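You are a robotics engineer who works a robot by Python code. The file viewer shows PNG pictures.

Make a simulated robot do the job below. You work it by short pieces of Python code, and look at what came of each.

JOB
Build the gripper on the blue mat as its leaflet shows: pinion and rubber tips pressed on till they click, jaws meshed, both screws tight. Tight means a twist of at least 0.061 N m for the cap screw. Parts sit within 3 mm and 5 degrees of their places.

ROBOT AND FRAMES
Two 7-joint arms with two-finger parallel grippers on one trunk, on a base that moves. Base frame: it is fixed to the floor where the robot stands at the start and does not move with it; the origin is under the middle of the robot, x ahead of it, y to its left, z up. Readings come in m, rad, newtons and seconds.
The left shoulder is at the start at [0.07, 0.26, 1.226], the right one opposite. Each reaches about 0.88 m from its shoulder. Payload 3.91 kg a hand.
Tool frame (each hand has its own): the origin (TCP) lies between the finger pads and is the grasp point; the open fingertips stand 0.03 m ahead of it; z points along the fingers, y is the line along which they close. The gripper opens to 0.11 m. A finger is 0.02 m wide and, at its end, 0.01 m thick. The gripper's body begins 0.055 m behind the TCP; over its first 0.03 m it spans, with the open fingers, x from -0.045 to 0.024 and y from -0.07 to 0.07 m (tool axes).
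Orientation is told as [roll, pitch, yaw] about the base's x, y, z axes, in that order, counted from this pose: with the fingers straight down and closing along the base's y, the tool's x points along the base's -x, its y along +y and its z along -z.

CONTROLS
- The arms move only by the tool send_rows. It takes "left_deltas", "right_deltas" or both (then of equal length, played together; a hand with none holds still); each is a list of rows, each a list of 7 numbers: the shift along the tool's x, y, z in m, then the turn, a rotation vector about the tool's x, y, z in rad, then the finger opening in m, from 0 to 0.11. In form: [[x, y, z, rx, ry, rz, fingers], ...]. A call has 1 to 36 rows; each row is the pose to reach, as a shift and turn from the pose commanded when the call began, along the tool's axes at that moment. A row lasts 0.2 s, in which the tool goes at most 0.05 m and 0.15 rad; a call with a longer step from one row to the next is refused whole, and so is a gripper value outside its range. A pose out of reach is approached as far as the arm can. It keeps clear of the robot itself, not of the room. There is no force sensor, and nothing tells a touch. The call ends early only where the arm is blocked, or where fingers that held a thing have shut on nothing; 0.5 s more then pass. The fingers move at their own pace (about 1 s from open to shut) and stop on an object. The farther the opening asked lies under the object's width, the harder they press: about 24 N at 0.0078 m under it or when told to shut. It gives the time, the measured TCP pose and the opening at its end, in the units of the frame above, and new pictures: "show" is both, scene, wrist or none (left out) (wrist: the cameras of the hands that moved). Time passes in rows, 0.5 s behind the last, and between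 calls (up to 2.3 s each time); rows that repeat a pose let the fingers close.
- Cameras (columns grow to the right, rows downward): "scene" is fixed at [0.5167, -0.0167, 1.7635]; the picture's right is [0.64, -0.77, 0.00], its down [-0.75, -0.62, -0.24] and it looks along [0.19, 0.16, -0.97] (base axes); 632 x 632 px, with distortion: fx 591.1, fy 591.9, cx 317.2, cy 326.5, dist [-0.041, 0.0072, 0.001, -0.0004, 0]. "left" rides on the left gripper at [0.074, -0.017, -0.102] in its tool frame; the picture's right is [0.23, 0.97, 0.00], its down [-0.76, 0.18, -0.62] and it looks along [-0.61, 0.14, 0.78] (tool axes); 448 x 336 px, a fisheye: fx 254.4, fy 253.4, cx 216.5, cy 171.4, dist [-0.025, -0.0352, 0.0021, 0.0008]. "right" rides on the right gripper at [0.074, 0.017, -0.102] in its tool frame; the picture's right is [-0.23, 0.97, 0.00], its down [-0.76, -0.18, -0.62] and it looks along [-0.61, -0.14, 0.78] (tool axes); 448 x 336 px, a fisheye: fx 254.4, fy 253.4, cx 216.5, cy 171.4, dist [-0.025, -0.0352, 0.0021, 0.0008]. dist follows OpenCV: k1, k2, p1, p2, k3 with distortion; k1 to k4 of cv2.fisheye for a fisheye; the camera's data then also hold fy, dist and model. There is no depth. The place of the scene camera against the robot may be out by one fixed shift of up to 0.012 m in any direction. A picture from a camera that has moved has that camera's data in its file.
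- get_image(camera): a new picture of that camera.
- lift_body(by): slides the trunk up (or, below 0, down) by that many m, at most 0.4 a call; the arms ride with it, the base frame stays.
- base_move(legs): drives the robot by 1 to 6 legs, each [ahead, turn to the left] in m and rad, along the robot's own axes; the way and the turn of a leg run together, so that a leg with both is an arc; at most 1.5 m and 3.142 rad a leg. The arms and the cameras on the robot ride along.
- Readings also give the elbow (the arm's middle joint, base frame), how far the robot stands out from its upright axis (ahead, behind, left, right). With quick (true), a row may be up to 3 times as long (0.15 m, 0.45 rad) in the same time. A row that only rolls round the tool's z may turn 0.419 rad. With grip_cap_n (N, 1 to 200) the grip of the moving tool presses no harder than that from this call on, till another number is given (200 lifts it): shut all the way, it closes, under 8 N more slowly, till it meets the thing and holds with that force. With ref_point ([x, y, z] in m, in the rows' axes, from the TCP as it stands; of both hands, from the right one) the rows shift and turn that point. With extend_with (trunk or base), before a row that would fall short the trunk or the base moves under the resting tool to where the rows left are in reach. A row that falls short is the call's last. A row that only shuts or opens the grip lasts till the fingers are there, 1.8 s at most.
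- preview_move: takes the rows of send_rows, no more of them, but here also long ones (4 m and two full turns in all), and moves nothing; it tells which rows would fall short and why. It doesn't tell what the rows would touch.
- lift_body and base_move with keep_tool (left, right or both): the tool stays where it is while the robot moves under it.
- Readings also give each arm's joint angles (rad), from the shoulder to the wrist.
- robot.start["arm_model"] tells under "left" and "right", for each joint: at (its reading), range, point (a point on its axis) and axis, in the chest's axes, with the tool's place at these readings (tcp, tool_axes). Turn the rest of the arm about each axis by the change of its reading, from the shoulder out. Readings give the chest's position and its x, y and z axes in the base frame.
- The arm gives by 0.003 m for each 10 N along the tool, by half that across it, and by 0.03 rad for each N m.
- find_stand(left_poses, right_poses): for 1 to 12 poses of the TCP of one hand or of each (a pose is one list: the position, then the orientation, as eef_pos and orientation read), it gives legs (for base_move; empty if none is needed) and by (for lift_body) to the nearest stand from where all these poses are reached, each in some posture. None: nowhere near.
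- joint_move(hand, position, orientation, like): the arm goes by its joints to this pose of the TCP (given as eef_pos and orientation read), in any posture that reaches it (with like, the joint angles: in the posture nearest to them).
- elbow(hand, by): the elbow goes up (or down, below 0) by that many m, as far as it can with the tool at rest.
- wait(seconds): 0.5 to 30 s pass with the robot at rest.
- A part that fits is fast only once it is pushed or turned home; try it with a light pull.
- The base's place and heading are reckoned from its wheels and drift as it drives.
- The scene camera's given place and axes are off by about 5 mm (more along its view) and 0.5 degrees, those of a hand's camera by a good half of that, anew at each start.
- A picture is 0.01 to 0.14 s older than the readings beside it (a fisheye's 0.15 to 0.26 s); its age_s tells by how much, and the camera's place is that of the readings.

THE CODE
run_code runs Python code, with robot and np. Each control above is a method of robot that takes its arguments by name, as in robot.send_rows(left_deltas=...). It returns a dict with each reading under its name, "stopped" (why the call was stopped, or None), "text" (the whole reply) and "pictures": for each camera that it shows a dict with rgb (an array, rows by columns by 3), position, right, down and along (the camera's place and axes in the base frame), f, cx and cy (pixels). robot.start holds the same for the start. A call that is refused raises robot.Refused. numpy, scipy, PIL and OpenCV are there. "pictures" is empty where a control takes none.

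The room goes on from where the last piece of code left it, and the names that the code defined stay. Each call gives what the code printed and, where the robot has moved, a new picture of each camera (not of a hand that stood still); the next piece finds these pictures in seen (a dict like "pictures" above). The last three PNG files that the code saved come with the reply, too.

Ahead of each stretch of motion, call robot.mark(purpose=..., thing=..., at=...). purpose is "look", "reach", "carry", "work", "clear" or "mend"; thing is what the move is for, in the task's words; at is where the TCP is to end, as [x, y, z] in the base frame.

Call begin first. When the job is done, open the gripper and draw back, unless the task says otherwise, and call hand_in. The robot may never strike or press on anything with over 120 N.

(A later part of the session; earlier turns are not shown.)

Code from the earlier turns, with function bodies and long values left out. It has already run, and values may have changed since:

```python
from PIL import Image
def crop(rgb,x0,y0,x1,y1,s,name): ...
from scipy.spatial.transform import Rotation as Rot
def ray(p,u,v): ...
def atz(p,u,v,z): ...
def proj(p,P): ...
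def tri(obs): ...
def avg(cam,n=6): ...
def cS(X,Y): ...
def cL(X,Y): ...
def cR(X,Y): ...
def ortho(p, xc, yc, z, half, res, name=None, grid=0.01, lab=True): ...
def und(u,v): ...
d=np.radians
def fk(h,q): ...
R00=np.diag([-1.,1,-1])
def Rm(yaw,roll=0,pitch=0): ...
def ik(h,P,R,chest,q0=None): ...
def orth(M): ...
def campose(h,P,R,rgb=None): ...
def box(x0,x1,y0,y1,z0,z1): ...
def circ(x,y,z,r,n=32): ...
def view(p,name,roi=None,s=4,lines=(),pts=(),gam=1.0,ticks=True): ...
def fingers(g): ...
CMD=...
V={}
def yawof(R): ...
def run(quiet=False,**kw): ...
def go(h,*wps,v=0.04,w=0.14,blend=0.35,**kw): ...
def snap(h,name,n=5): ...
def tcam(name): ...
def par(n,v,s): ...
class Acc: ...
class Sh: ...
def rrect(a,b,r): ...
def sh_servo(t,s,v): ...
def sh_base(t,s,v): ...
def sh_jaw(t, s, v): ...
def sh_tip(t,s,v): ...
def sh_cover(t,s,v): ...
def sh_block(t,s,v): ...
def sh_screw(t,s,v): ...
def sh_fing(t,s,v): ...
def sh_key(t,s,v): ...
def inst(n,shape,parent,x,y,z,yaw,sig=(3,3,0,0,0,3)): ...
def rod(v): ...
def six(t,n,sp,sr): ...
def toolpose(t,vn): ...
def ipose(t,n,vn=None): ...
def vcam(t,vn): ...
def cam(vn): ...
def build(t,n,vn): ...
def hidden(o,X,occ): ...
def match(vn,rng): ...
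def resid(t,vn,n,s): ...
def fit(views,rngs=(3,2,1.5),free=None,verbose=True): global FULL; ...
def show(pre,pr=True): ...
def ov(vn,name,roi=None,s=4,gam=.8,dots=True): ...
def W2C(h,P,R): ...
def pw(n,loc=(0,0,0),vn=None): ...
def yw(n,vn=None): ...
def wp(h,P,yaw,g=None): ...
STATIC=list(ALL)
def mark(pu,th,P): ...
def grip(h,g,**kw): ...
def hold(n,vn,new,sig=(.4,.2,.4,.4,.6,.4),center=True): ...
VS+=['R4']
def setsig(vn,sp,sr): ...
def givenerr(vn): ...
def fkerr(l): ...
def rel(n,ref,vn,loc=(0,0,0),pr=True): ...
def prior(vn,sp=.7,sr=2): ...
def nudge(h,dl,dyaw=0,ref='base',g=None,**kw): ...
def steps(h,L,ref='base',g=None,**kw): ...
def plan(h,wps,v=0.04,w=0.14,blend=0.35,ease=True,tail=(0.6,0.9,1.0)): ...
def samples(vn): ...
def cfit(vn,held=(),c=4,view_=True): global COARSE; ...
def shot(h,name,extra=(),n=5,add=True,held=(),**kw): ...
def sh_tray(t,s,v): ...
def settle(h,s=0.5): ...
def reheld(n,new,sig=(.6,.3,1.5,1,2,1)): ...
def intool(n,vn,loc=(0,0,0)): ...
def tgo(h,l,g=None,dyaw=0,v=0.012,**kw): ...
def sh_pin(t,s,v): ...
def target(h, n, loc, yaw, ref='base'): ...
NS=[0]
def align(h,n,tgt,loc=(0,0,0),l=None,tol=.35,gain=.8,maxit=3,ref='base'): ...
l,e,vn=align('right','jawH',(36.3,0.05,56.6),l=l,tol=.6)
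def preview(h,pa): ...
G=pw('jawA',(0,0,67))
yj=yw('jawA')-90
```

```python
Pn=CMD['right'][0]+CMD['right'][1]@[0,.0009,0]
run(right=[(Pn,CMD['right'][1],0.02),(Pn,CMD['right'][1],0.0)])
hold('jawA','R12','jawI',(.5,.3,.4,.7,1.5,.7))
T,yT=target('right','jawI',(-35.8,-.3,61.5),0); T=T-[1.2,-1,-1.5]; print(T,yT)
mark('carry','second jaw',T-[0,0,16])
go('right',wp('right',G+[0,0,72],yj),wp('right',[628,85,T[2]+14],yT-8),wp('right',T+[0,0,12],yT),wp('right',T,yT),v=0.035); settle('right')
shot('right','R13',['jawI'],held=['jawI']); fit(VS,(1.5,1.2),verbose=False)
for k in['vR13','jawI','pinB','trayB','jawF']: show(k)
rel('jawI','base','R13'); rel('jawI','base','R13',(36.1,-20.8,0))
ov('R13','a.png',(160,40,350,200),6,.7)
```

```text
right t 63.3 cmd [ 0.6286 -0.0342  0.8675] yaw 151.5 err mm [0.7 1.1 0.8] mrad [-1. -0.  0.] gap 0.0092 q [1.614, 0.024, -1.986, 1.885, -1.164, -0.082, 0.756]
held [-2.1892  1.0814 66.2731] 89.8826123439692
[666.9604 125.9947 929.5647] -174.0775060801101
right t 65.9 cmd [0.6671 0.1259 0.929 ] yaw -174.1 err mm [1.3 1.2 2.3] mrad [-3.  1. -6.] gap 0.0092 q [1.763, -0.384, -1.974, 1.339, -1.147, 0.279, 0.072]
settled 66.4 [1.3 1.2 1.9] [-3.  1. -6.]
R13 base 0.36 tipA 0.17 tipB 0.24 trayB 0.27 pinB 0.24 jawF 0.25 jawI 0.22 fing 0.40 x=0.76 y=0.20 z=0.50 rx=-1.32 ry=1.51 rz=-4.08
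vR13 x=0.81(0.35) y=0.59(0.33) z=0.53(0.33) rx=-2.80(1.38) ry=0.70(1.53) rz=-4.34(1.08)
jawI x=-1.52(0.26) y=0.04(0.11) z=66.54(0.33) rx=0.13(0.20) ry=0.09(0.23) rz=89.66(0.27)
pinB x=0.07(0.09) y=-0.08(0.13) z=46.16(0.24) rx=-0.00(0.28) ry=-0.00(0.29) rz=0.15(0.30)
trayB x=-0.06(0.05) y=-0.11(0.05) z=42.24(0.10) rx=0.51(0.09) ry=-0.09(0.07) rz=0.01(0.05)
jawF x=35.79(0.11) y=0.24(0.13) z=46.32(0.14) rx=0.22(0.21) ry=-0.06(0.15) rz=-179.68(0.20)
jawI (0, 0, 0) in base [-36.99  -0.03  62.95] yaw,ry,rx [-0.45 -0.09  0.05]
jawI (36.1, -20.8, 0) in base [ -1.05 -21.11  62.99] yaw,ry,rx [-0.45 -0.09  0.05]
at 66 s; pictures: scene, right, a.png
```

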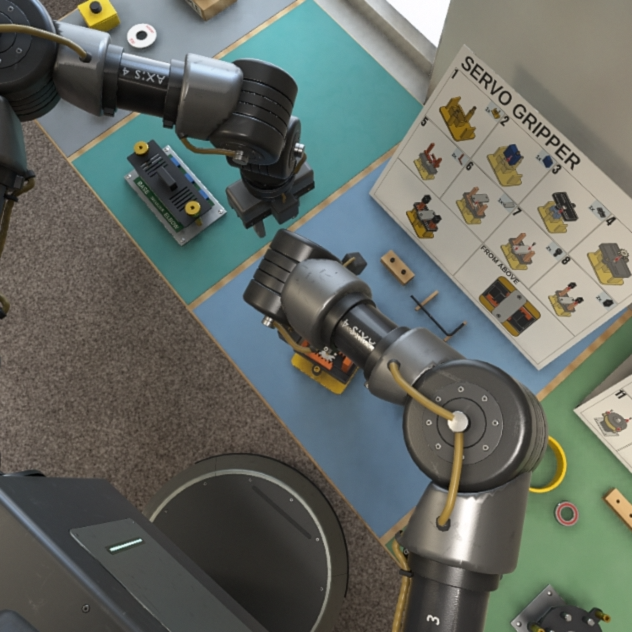

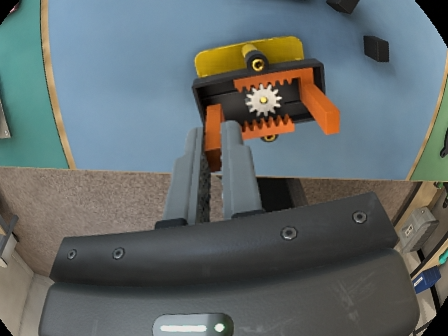

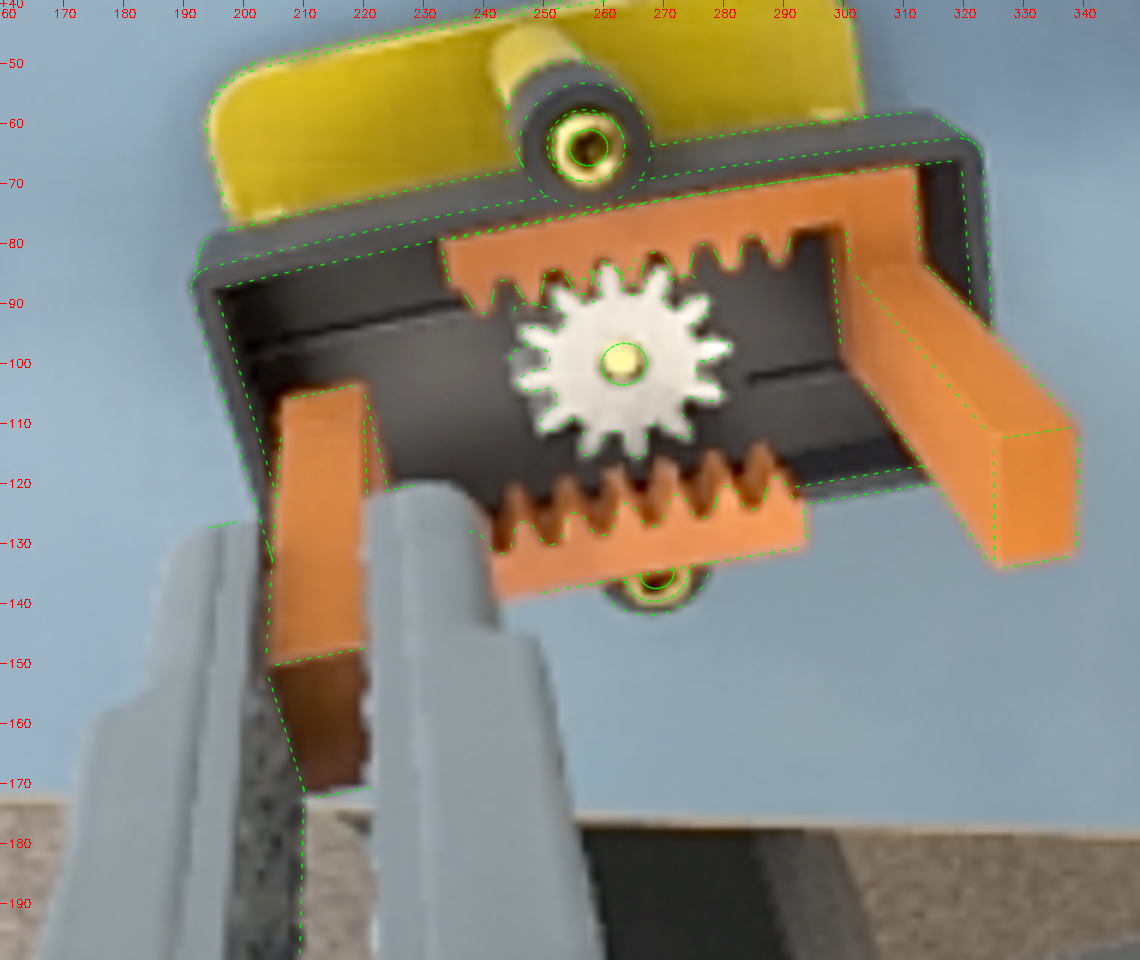

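```python
steps('right',[(.6,-.1,-3.5,.3),(.9,-.2,-6.2,.4)],quiet=True); settle('right')
shot('right','R14',['jawI'],add=False); l,a=rel('jawI','base','R14')
e=np.array([-36,-.25,56.5])-l
if np.linalg.norm(e[:2])>.7: l,e,vn=align('right','jawI',(-36,-.25,l[2]),l=l,tol=.6,gain=.95)
steps('right',[(e[0],e[1],-.7),(e[0],e[1],-2),(e[0],e[1],-3.5),(e[0],e[1],-5.5)]); settle('right')
reheld('jawI','jawI2',(.4,.3,.6,1,2,1))
shot('right','R15',['jawI2'],held=['jawI2'],add=False); show('jawI2'); l,a=rel('jawI2','base','R15')
ov('R15','a.png',(160,40,350,200),6,.7)
```

```text
settled 67.6 [0.6 1.6 0.9] [-6.  0. -4.]
R14 base 0.43 tipA 0.15 tipB 0.23 trayB 0.24 pinB 0.18 jawF 0.22 jawI 0.21 fing 0.31 x=0.13 y=0.97 z=0.45 rx=-3.91 ry=3.89 rz=-1.89
jawI (0, 0, 0) in base [-36.46  -1.08  56.68] yaw,ry,rx [ 0.09 -0.14 -0.14]
settled 68.6 [-0.4 -0.1  0.9] [-3.  3. -4.]
A2 base 0.36 tipA 0.22 tipB 0.21 trayB 0.23 pinB 0.18 jawF 0.20 jawI 0.23 fing 0.32 x=0.23 y=0.48 z=0.41 rx=-1.96 ry=3.02 rz=-1.83
jawI (0, 0, 0) in base [-35.65  -0.18  56.64] yaw,ry,rx [ 0.09 -0.03 -0.08]
right t 69.8 cmd [0.6678 0.125  0.9173] yaw -173.7 err mm [1.7 0.4 0.8] mrad [-5. -2. -4.] gap 0.0092 q [1.738, -0.386, -1.993, 1.326, -1.134, 0.265, 0.054]
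settled 70.3 [1.8 0.4 0.8] [-5. -2. -4.]
R15 base 0.42 tipA 0.18 tipB 0.27 trayB 0.23 pinB 0.21 jawF 0.20 jawI2 0.26 fing 0.39 x=1.14 y=0.26 z=-0.02 rx=-4.05 ry=0.11 rz=-2.17
jawI2 x=-1.41(0.24) y=0.01(0.10) z=66.51(0.39) rx=0.14(0.21) ry=0.17(0.22) rz=89.47(0.25)
jawI2 (0, 0, 0) in base [-35.56   0.92  50.73] yaw,ry,rx [-0.11 -0.15  0.17]
at 70 s; pictures: scene, right, a.png
```

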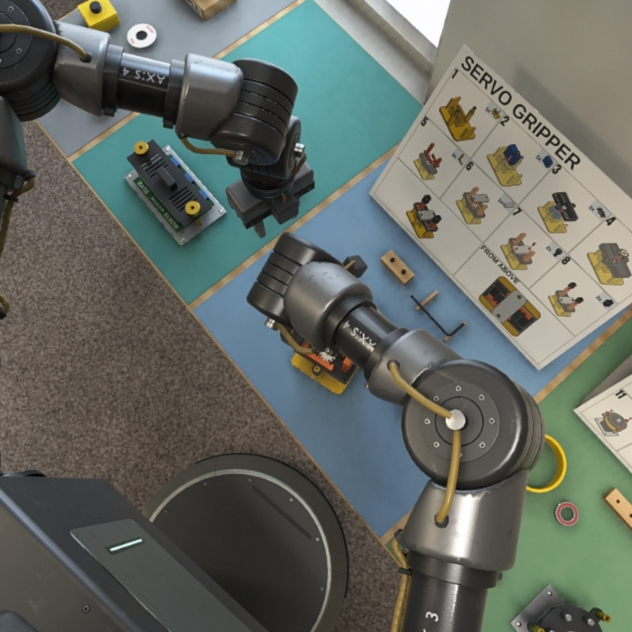

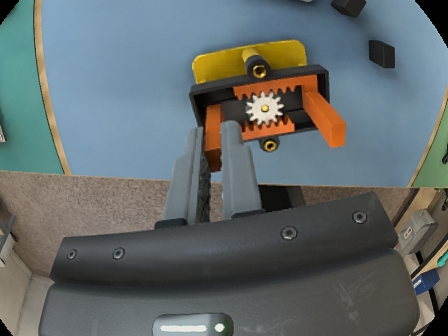

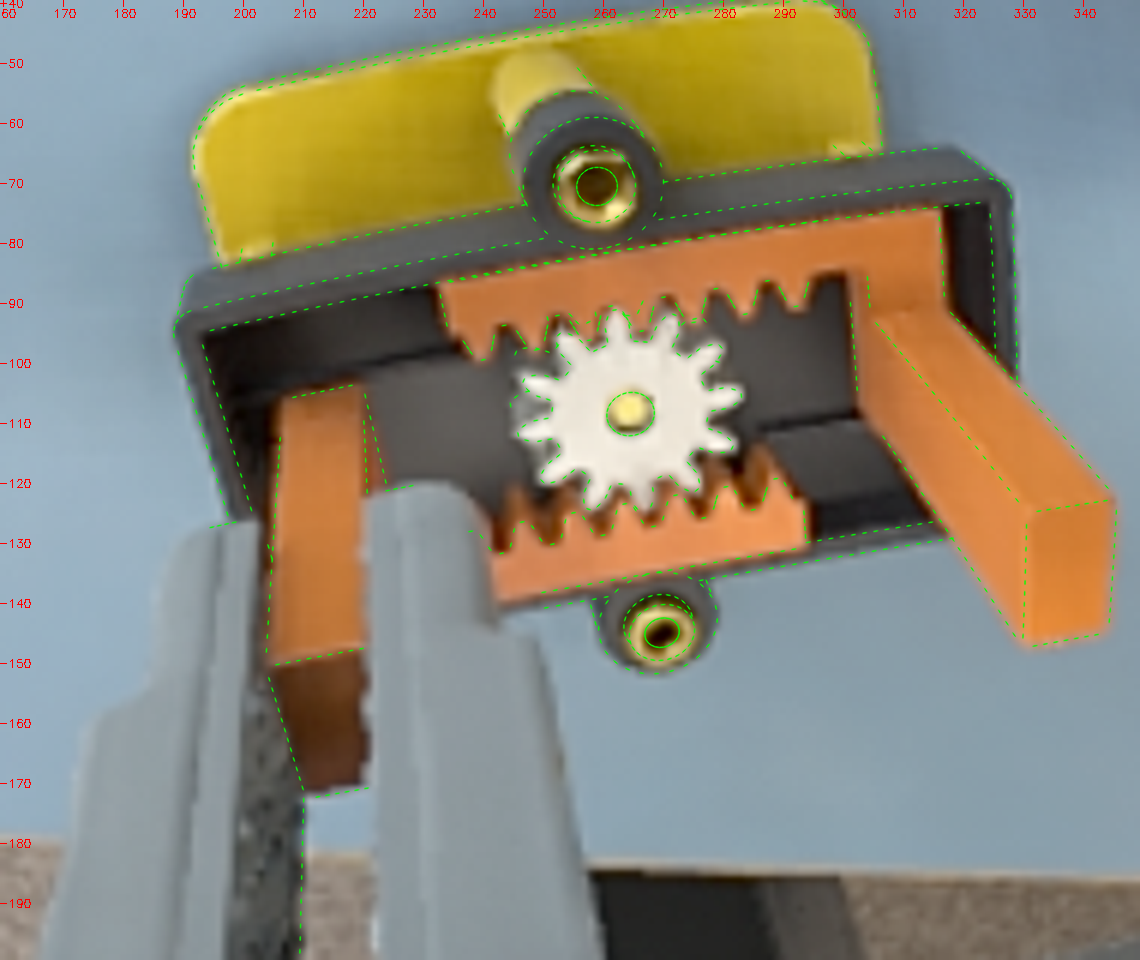

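```python
steps('right',[(-.3,-.9,-1),(-.4,-1.1,-3.3),(-.4,-1.1,-5.8)]); settle('right')
shot('right','R16',['jawI2'],held=['jawI2'],add=False); show('jawI2'); l,a=rel('jawI2','base','R16')
ov('R16','a.png',(160,40,350,200),6,.7)
```

```text
right t 71.2 cmd [0.6666 0.1253 0.9115] yaw -173.7 err mm [ 0.5 -0.4  3. ] mrad [-5.  0. -4.] gap 0.0092 q [1.73, -0.386, -1.998, 1.325, -1.129, 0.26, 0.054]
settled 71.7 [ 0.6 -0.3  3. ] [-5.  0. -4.]
R16 base 0.46 tipA 0.14 tipB 0.17 trayB 0.24 pinB 0.40 jawF 0.22 jawI2 0.25 fing 0.41 x=1.62 y=-0.38 z=1.90 rx=-3.93 ry=3.04 rz=-4.74
jawI2 x=-1.69(0.26) y=-0.06(0.10) z=66.58(0.39) rx=0.25(0.21) ry=-0.03(0.24) rz=89.93(0.29)
jawI2 (0, 0, 0) in base [-35.38  -0.23  46.79] yaw,ry,rx [ 0.2  -0.02 -0.2 ]
at 72 s; pictures: scene, right, a.png
```

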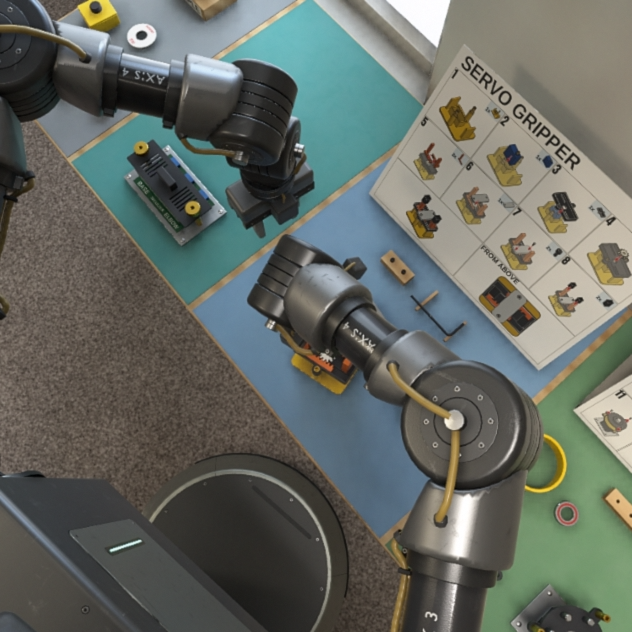

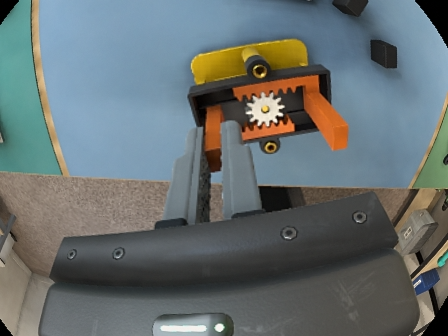

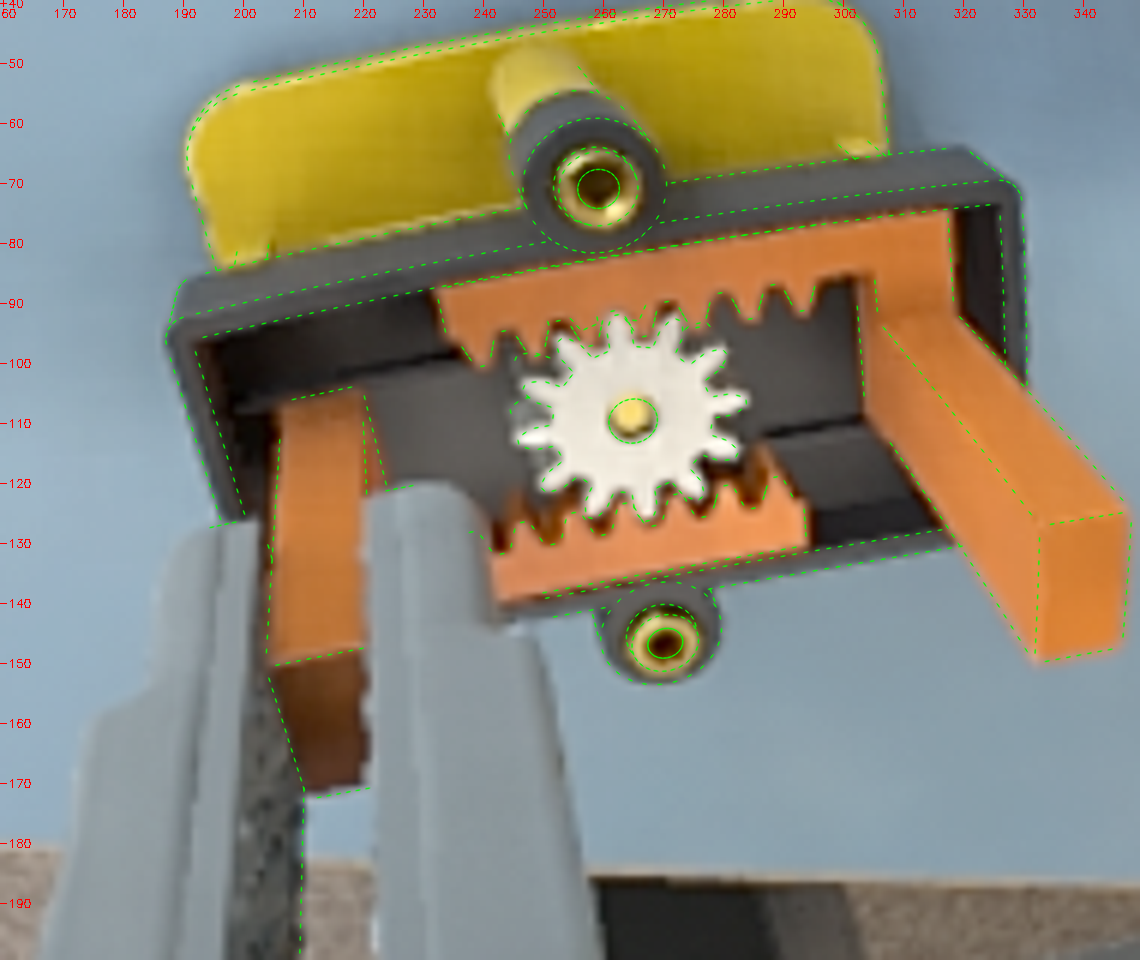

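```python
mark('clear','second jaw',[660,-140,980])
run(right=[(CMD['right'][0]+[0,0.0003,.001],CMD['right'][1],0.022)])
inst('jawN',sh_jaw,'base',-35.6,-.2,46.4,0,(1,.6,.6,.7,.7,1)); STATIC.append('jawN')
show('cover');show('c')
Pc,Rc=ipose(Acc(),'cover'); Rg=Rc@rod([0,0,-np.pi/2])@R00; G=pw('cover',(0,20,31.7)); print(G,np.degrees(yawof(Rg)))
pr_=plan('right',[(CMD['right'][0]+[0,0,0.055],None,0.026),([0.66,-0.14,0.98],Rm(d(-174)),0.03)],tail=None)
run(right=pr_[:4],quiet=True)
mark('reach','cover',G)
run(right=pr_[4:],left=plan('left',[(pw('cover',(0,20,110))*1e-3,Rg,0.046),(pw('cover',(0,20,48))*1e-3,Rg,0.046)],v=0.03)); settle('left')
shot('left','L17',held=['jawN']); fit(VS,(1.5,1.2),verbose=False)
for k in['vL17','cover','c','jawN']: show(k)
intool('cover','L17',(0,20,0)); print(Rot.from_matrix(toolpose(Acc(),'L17')[1].T@ipose(Acc(),'cover')[1]@rod([0,0,-np.pi/2])@R00).as_rotvec(degrees=True))
ov('L17','a.png',(0,0,448,240),3.5,.8)
```

```text
right t 72.4 cmd [0.6666 0.1256 0.9125] yaw -173.7 err mm [-0.6 -2.2 -0.1] mrad [-5.  0. -4.] gap 0.0221 q [1.728, -0.387, -1.998, 1.325, -1.129, 0.258, 0.054]
cover x=771.89(0.27) y=67.84(0.28) z=5.43(0.11) rx=7.76(0.14) ry=-1.74(0.27) rz=-15.99(0.12)
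c t=6.88(0.08) a=15.03(0.05) b=38.20(0.08) r=6.34(0.19) hr=2.50(0.06)
[776.4011  82.5986 839.8911] [  -0.4739    7.941  -106.0241]
left t 76.6 cmd [0.7759 0.0804 0.856 ] yaw -106.0 err mm [ 0.4 -0.9 -2.2] mrad [-3.  2. -1.] gap 0.0459 q [1.621, -0.005, -2.117, 1.33, -1.175, 0.115, 1.073]
right t 76.6 cmd [ 0.66 -0.14  0.98] yaw -174.0 err mm [-1.  -1.7 -1.1] mrad [-1.  2.  2.] gap 0.03 q [1.904, 0.335, -1.97, 2.098, -1.171, 0.134, 0.042]
settled 77.1 [ 0.4 -0.9 -2.3] [-3.  2. -1.]
L17 base 0.40 cover 0.24 block 0.15 scrA 0.12 scrB 0.13 trayB 0.29 pinB 0.20 jawF 0.16 jawN 0.13 fing 0.28 x=-0.17 y=-1.27 z=-1.84 rx=-4.09 ry=-1.94 rz=-2.42
vL17 x=-0.07(0.26) y=-1.20(0.25) z=-1.93(0.25) rx=-4.27(1.23) ry=-1.25(1.09) rz=-2.44(0.78)
cover x=771.98(0.25) y=67.88(0.26) z=5.34(0.10) rx=7.76(0.12) ry=-1.76(0.22) rz=-15.94(0.10)
c t=6.88(0.08) a=15.03(0.04) b=38.14(0.07) r=6.26(0.17) hr=2.52(0.05)
jawN x=-35.54(0.11) y=0.03(0.41) z=46.64(0.36) rx=-0.15(0.64) ry=0.11(0.35) rz=-0.09(0.33)
cover in tool [ 1.65 -0.35 46.37] yaw diff 90.24
[ 0.1254  0.2161 -0.177 ]
at 77 s; pictures: scene, right, left, a.png
```

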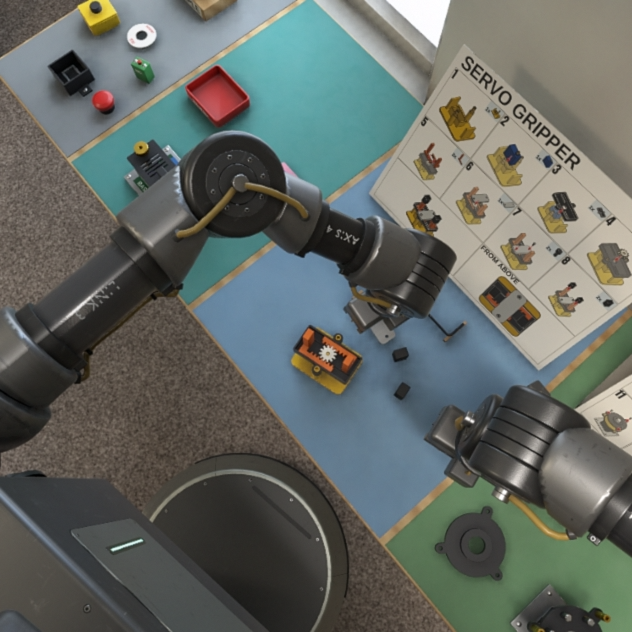

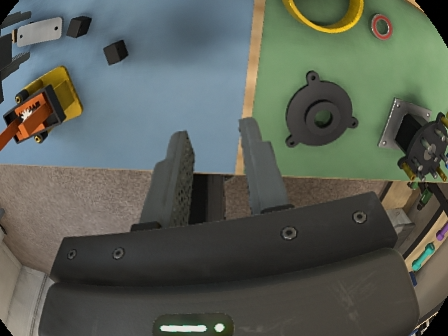

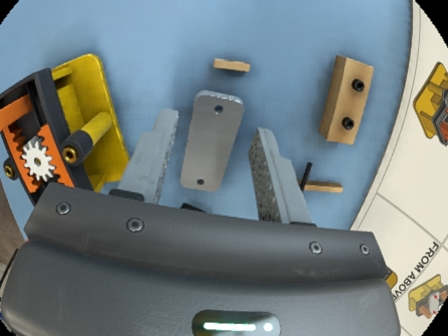

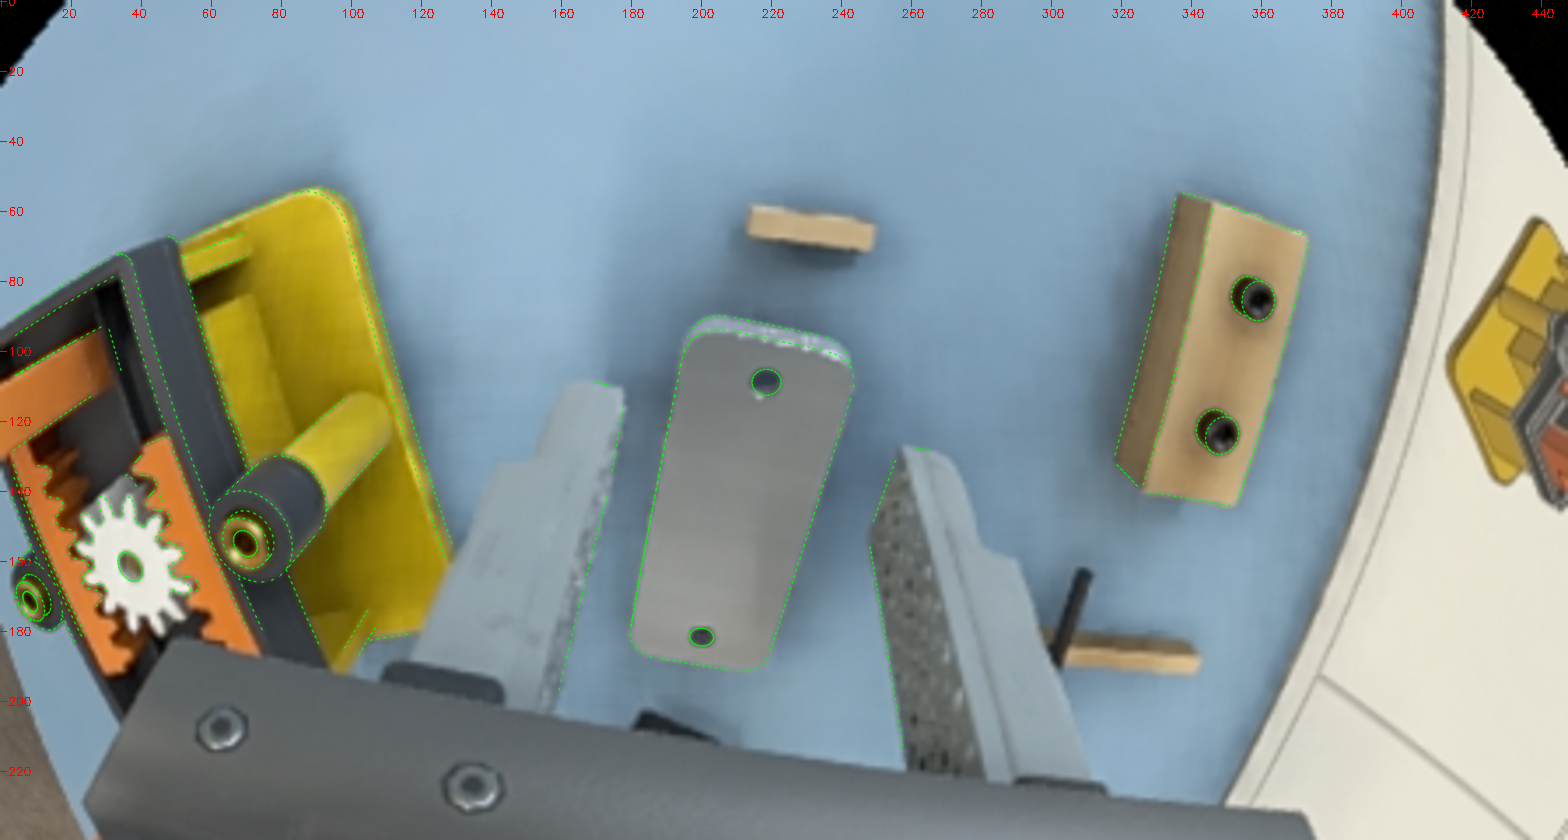

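```python
tgo('left',(1.9,-.35,15.0),0.04); settle('left')
shot('left','L18'); l=intool('cover','L18')
grip('left',0.0)
hold('cover','L18','covH',(.5,.3,.6,1.5,2,1))
T,yT=target('left','covH',(0,0,64),0); T=T-[1,-1.6,-1.3]; print(T,yT)
mark('carry','cover',T-[0,0,8])
go('left',(CMD['left'][0]+[0,0,.035],None,None),wp('left',[775,98,T[2]+14],yT+5),wp('left',T+[0,0,10],yT),wp('left',T,yT),v=0.03); settle('left')
shot('left','L19',['covH'],held=['covH']); fit(VS,(1.5,1.2),verbose=False)
for k in['vL19','covH','c','jawN','jawF']: show(k)
rel('covH','base','L19');rel('covH','base','L19',(0,30.2,0));rel('covH','base','L19',(0,-30.2,0))
ov('L19','a.png',(100,40,340,220),6,.8)
```

```text
left t 78.2 cmd [0.7765 0.0843 0.8414] yaw -106.0 err mm [ 0.8 -1.   0.1] mrad [-3.  2. -1.] gap 0.04 q [1.597, -0.003, -2.128, 1.312, -1.159, 0.103, 1.058]
settled 78.7 [ 0.8 -1.1  0.3] [-3.  2. -1.]
L18 base 0.43 cover 0.23 block 0.12 scrA 0.21 scrB 0.16 trayB 0.28 pinB 0.11 jawF 0.09 jawN 0.15 fing 0.22 x=0.05 y=-1.12 z=-0.49 rx=-4.15 ry=-0.54 rz=-2.44
cover in tool [-20.6    0.04  32.86] yaw diff 90.24
left t 79.2 cmd [0.7765 0.0843 0.8414] yaw -106.0 err mm [ 1.1 -1.1  0.2] mrad [-3.  2. -1.] gap 0.0293 q [1.597, -0.003, -2.128, 1.311, -1.159, 0.103, 1.058]
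held [-20.603    0.0449  32.8641] 90.18269736383965
[689.4115  92.7814 898.443 ] -174.3644962130529
left t 82.8 cmd [0.6894 0.0928 0.8984] yaw -174.4 err mm [ 2.  -1.  -0.5] mrad [1. 1. 1.] gap 0.0292 q [1.801, 0.141, -2.175, 1.85, -0.967, 0.073, 0.197]
settled 83.3 [ 2.1 -1.2 -0.5] [1. 1. 1.]
L19 base 0.47 tipA 0.22 tipB 0.23 trayB 0.24 jawF 0.34 jawN 0.25 covH 0.20 fing 0.29 x=2.35 y=-1.57 z=-0.89 rx=-1.71 ry=0.82 rz=1.23
vL19 x=2.42(0.24) y=-1.60(0.23) z=-0.82(0.24) rx=-0.95(1.23) ry=0.52(1.49) rz=1.02(0.95)
covH x=-20.70(0.25) y=0.01(0.12) z=32.60(0.38) rx=0.04(0.76) ry=0.85(0.32) rz=90.20(0.19)
c t=6.94(0.07) a=15.03(0.03) b=38.07(0.07) r=6.17(0.14) hr=2.53(0.04)
jawN x=-35.52(0.09) y=0.03(0.28) z=46.50(0.29) rx=-0.38(0.31) ry=0.22(0.19) rz=-0.10(0.26)
jawF x=35.80(0.10) y=0.27(0.12) z=46.30(0.13) rx=0.17(0.20) ry=-0.12(0.14) rz=-179.65(0.18)
covH (0, 0, 0) in base [ 0.2   1.26 64.62] yaw,ry,rx [ 0.09 -0.01  0.82]
covH (0, 30.2, 0) in base [ 0.16 31.46 65.05] yaw,ry,rx [ 0.09 -0.01  0.82]
covH (0, -30.2, 0) in base [  0.25 -28.94  64.19] yaw,ry,rx [ 0.09 -0.01  0.82]
at 83 s; pictures: scene, left, a.png
```

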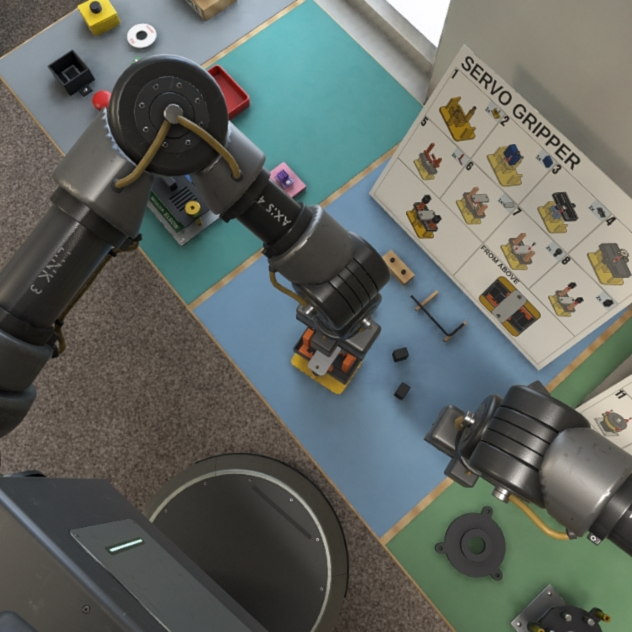

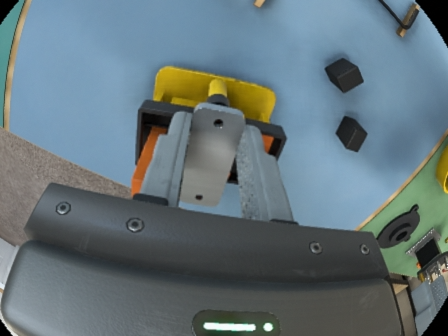

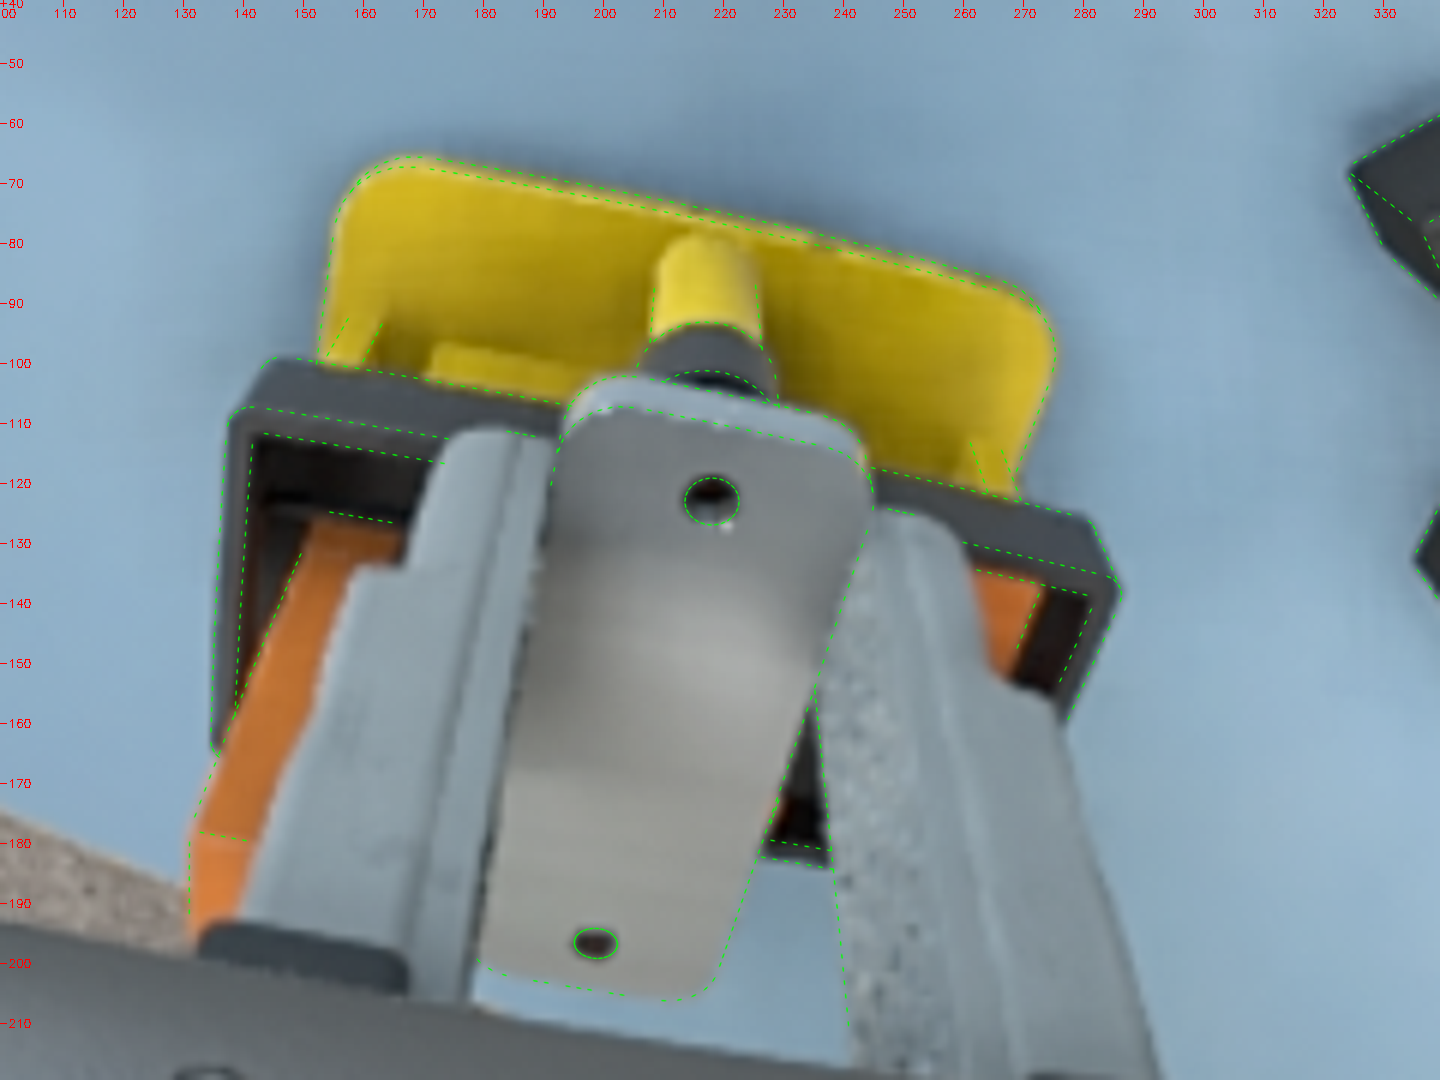

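```python
steps('left',[(-.2,-1.15,-1.5),(-.2,-1.15,-3.5),(-.2,-1.15,-5.4)],quiet=True); settle('left')
shot('left','L20',['covH'],add=False); l,a=rel('covH','base','L20')
e=-l*.85
steps('left',[(e[0],e[1],-.6),(e[0],e[1],-2),(e[0],e[1],-3.5),(e[0],e[1],-5)]); settle('left')
reheld('covH','covH2',(.4,.3,.6,1,2,1))
shot('left','L21',['covH2'],held=['covH2'],add=False); show('covH2'); l,a=rel('covH2','base','L21')
ov('L21','a.png',(100,40,340,220),6,.8)
```

```text
settled 84.6 [ 1.5 -0.7 -0.1] [1. 1. 1.]
L20 base 0.41 tipA 0.22 tipB 0.23 trayB 0.18 jawF 0.49 jawN 0.20 covH 0.19 fing 0.20 x=1.50 y=-1.33 z=-0.55 rx=-1.14 ry=1.44 rz=0.71
covH (0, 0, 0) in base [-0.36 -0.81 59.51] yaw,ry,rx [ 0.07 -0.01  0.76]
left t 85.5 cmd [0.689  0.0926 0.888 ] yaw -174.4 err mm [ 0.2 -2.2  4.8] mrad [1. 6. 3.] gap 0.0292 q [1.785, 0.136, -2.178, 1.836, -0.965, 0.072, 0.19]
settled 86.0 [ 0.2 -2.3  4.7] [5. 7. 3.]
L21 base 0.36 tipA 0.19 tipB 0.19 trayB 0.22 jawF 0.57 jawN 0.23 covH2 0.18 fing 0.28 x=1.65 y=-1.90 z=3.75 rx=2.34 ry=6.18 rz=0.68
covH2 x=-20.68(0.22) y=-0.01(0.11) z=32.43(0.33) rx=-0.03(0.65) ry=0.72(0.30) rz=90.24(0.18)
covH2 (0, 0, 0) in base [ 0.38 -0.16 59.06] yaw,ry,rx [0.1  0.14 0.38]
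at 86 s; pictures: scene, left, a.png
```

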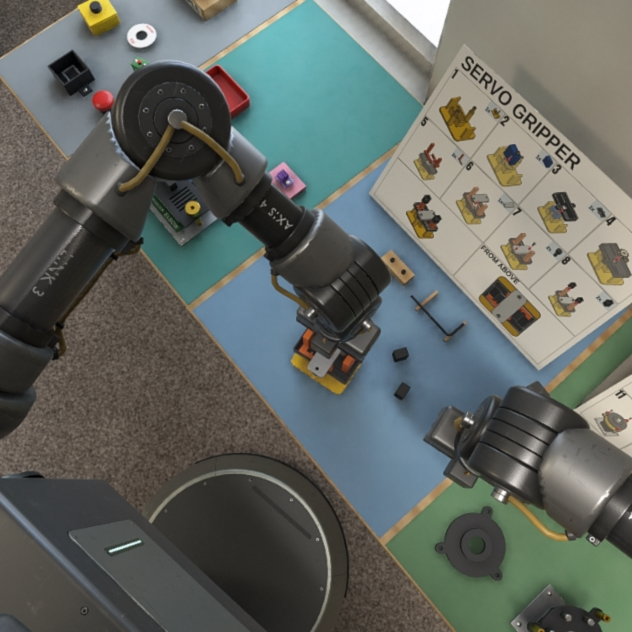

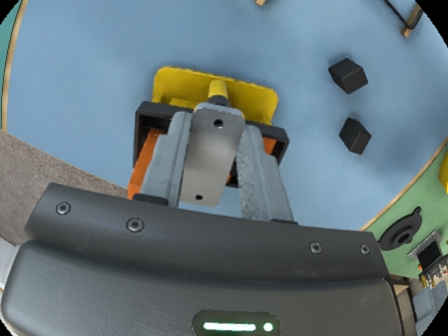

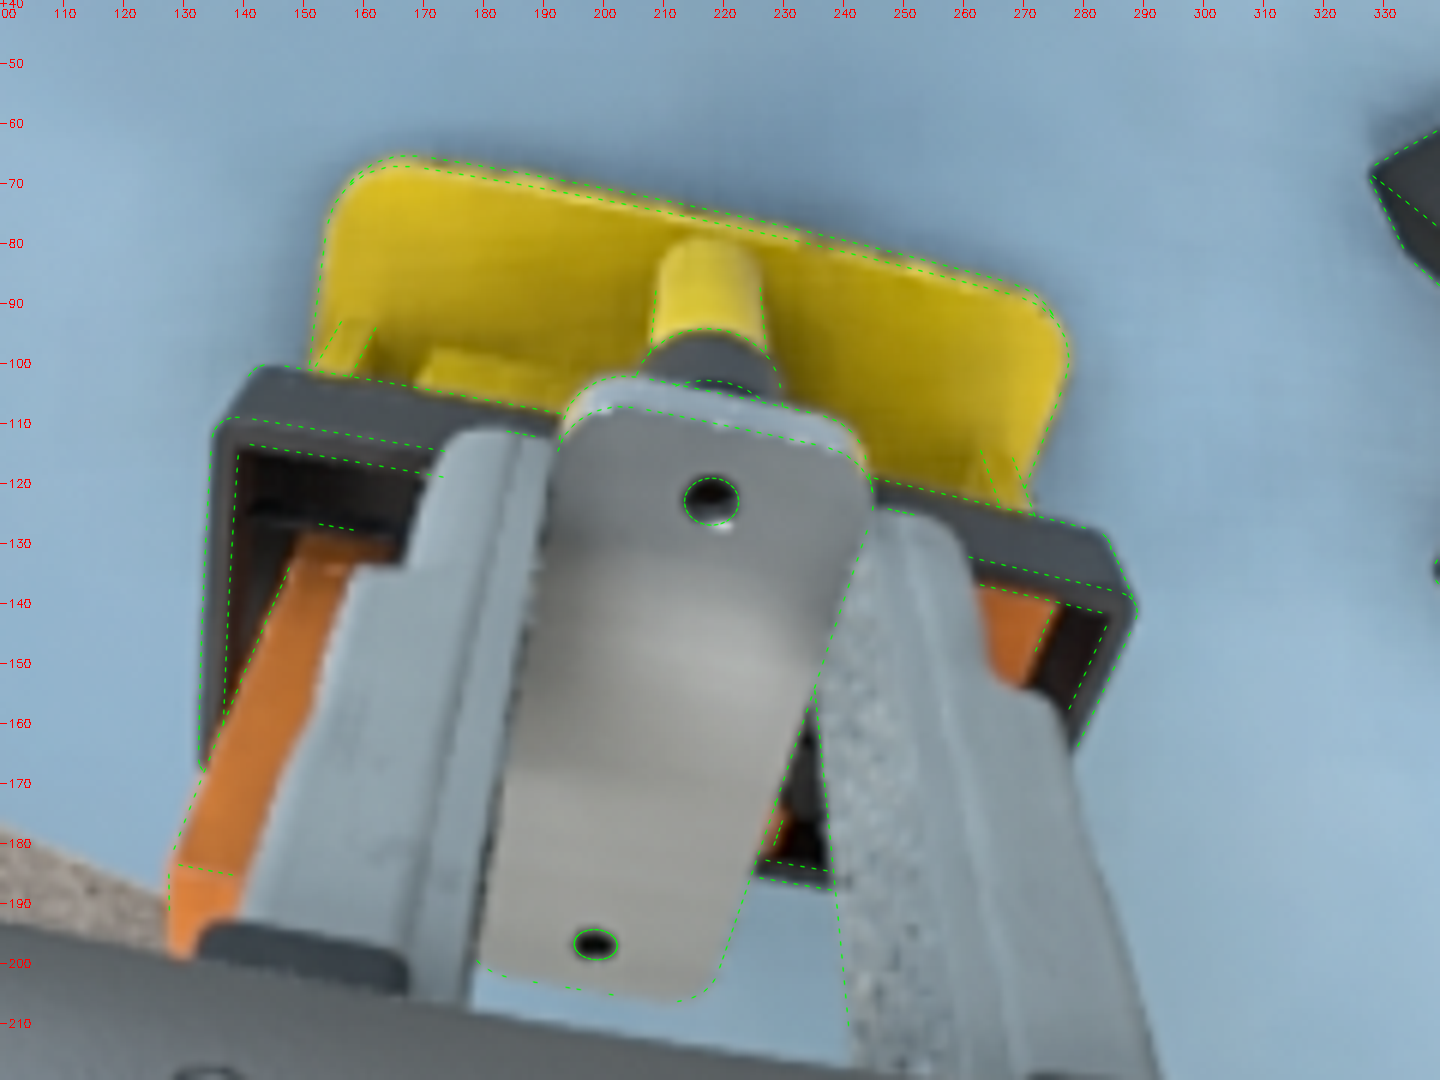

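```python
inst('covW',sh_cover,'base',l[0],l[1],l[2],0,(1,1,1.5,1,1,1))
shot('right','R17',['covW'],add=False)
V['S2']=dict(h='scene',rgb=avg('scene',8)['rgb'],objs=['base','trayB','jawF','jawN','covW'])
a=ov('R17',None,(0,40,100,160),8,.7,False); b=ov('R17',None,(0,40,100,160),8,.7)
Image.fromarray(np.hstack([a,b])).save('a.png')
a=ov('S2',None,(285,330,365,400),10,.7,False); b=ov('S2',None,(285,330,365,400),10,.7)
Image.fromarray(np.hstack([a,b])).save('b.png')
Image.fromarray(np.vstack([np.hstack([view(cam(vn),None,roi,14,gam=.6) for vn in('L18','L19','L20','L21')]) for roi in((203,95,233,135),(184,185,214,210))])).save('c.png')
```

```text
R17 base 0.22 tipA 0.20 tipB 0.18 trayB 0.16 pinB 0.23 jawF 0.16 jawN 0.31 covW 0.21 fing 0.23 x=-0.94 y=-1.31 z=0.09 rx=0.85 ry=2.06 rz=3.33
at 86 s; pictures: a.png, b.png, c.png
```

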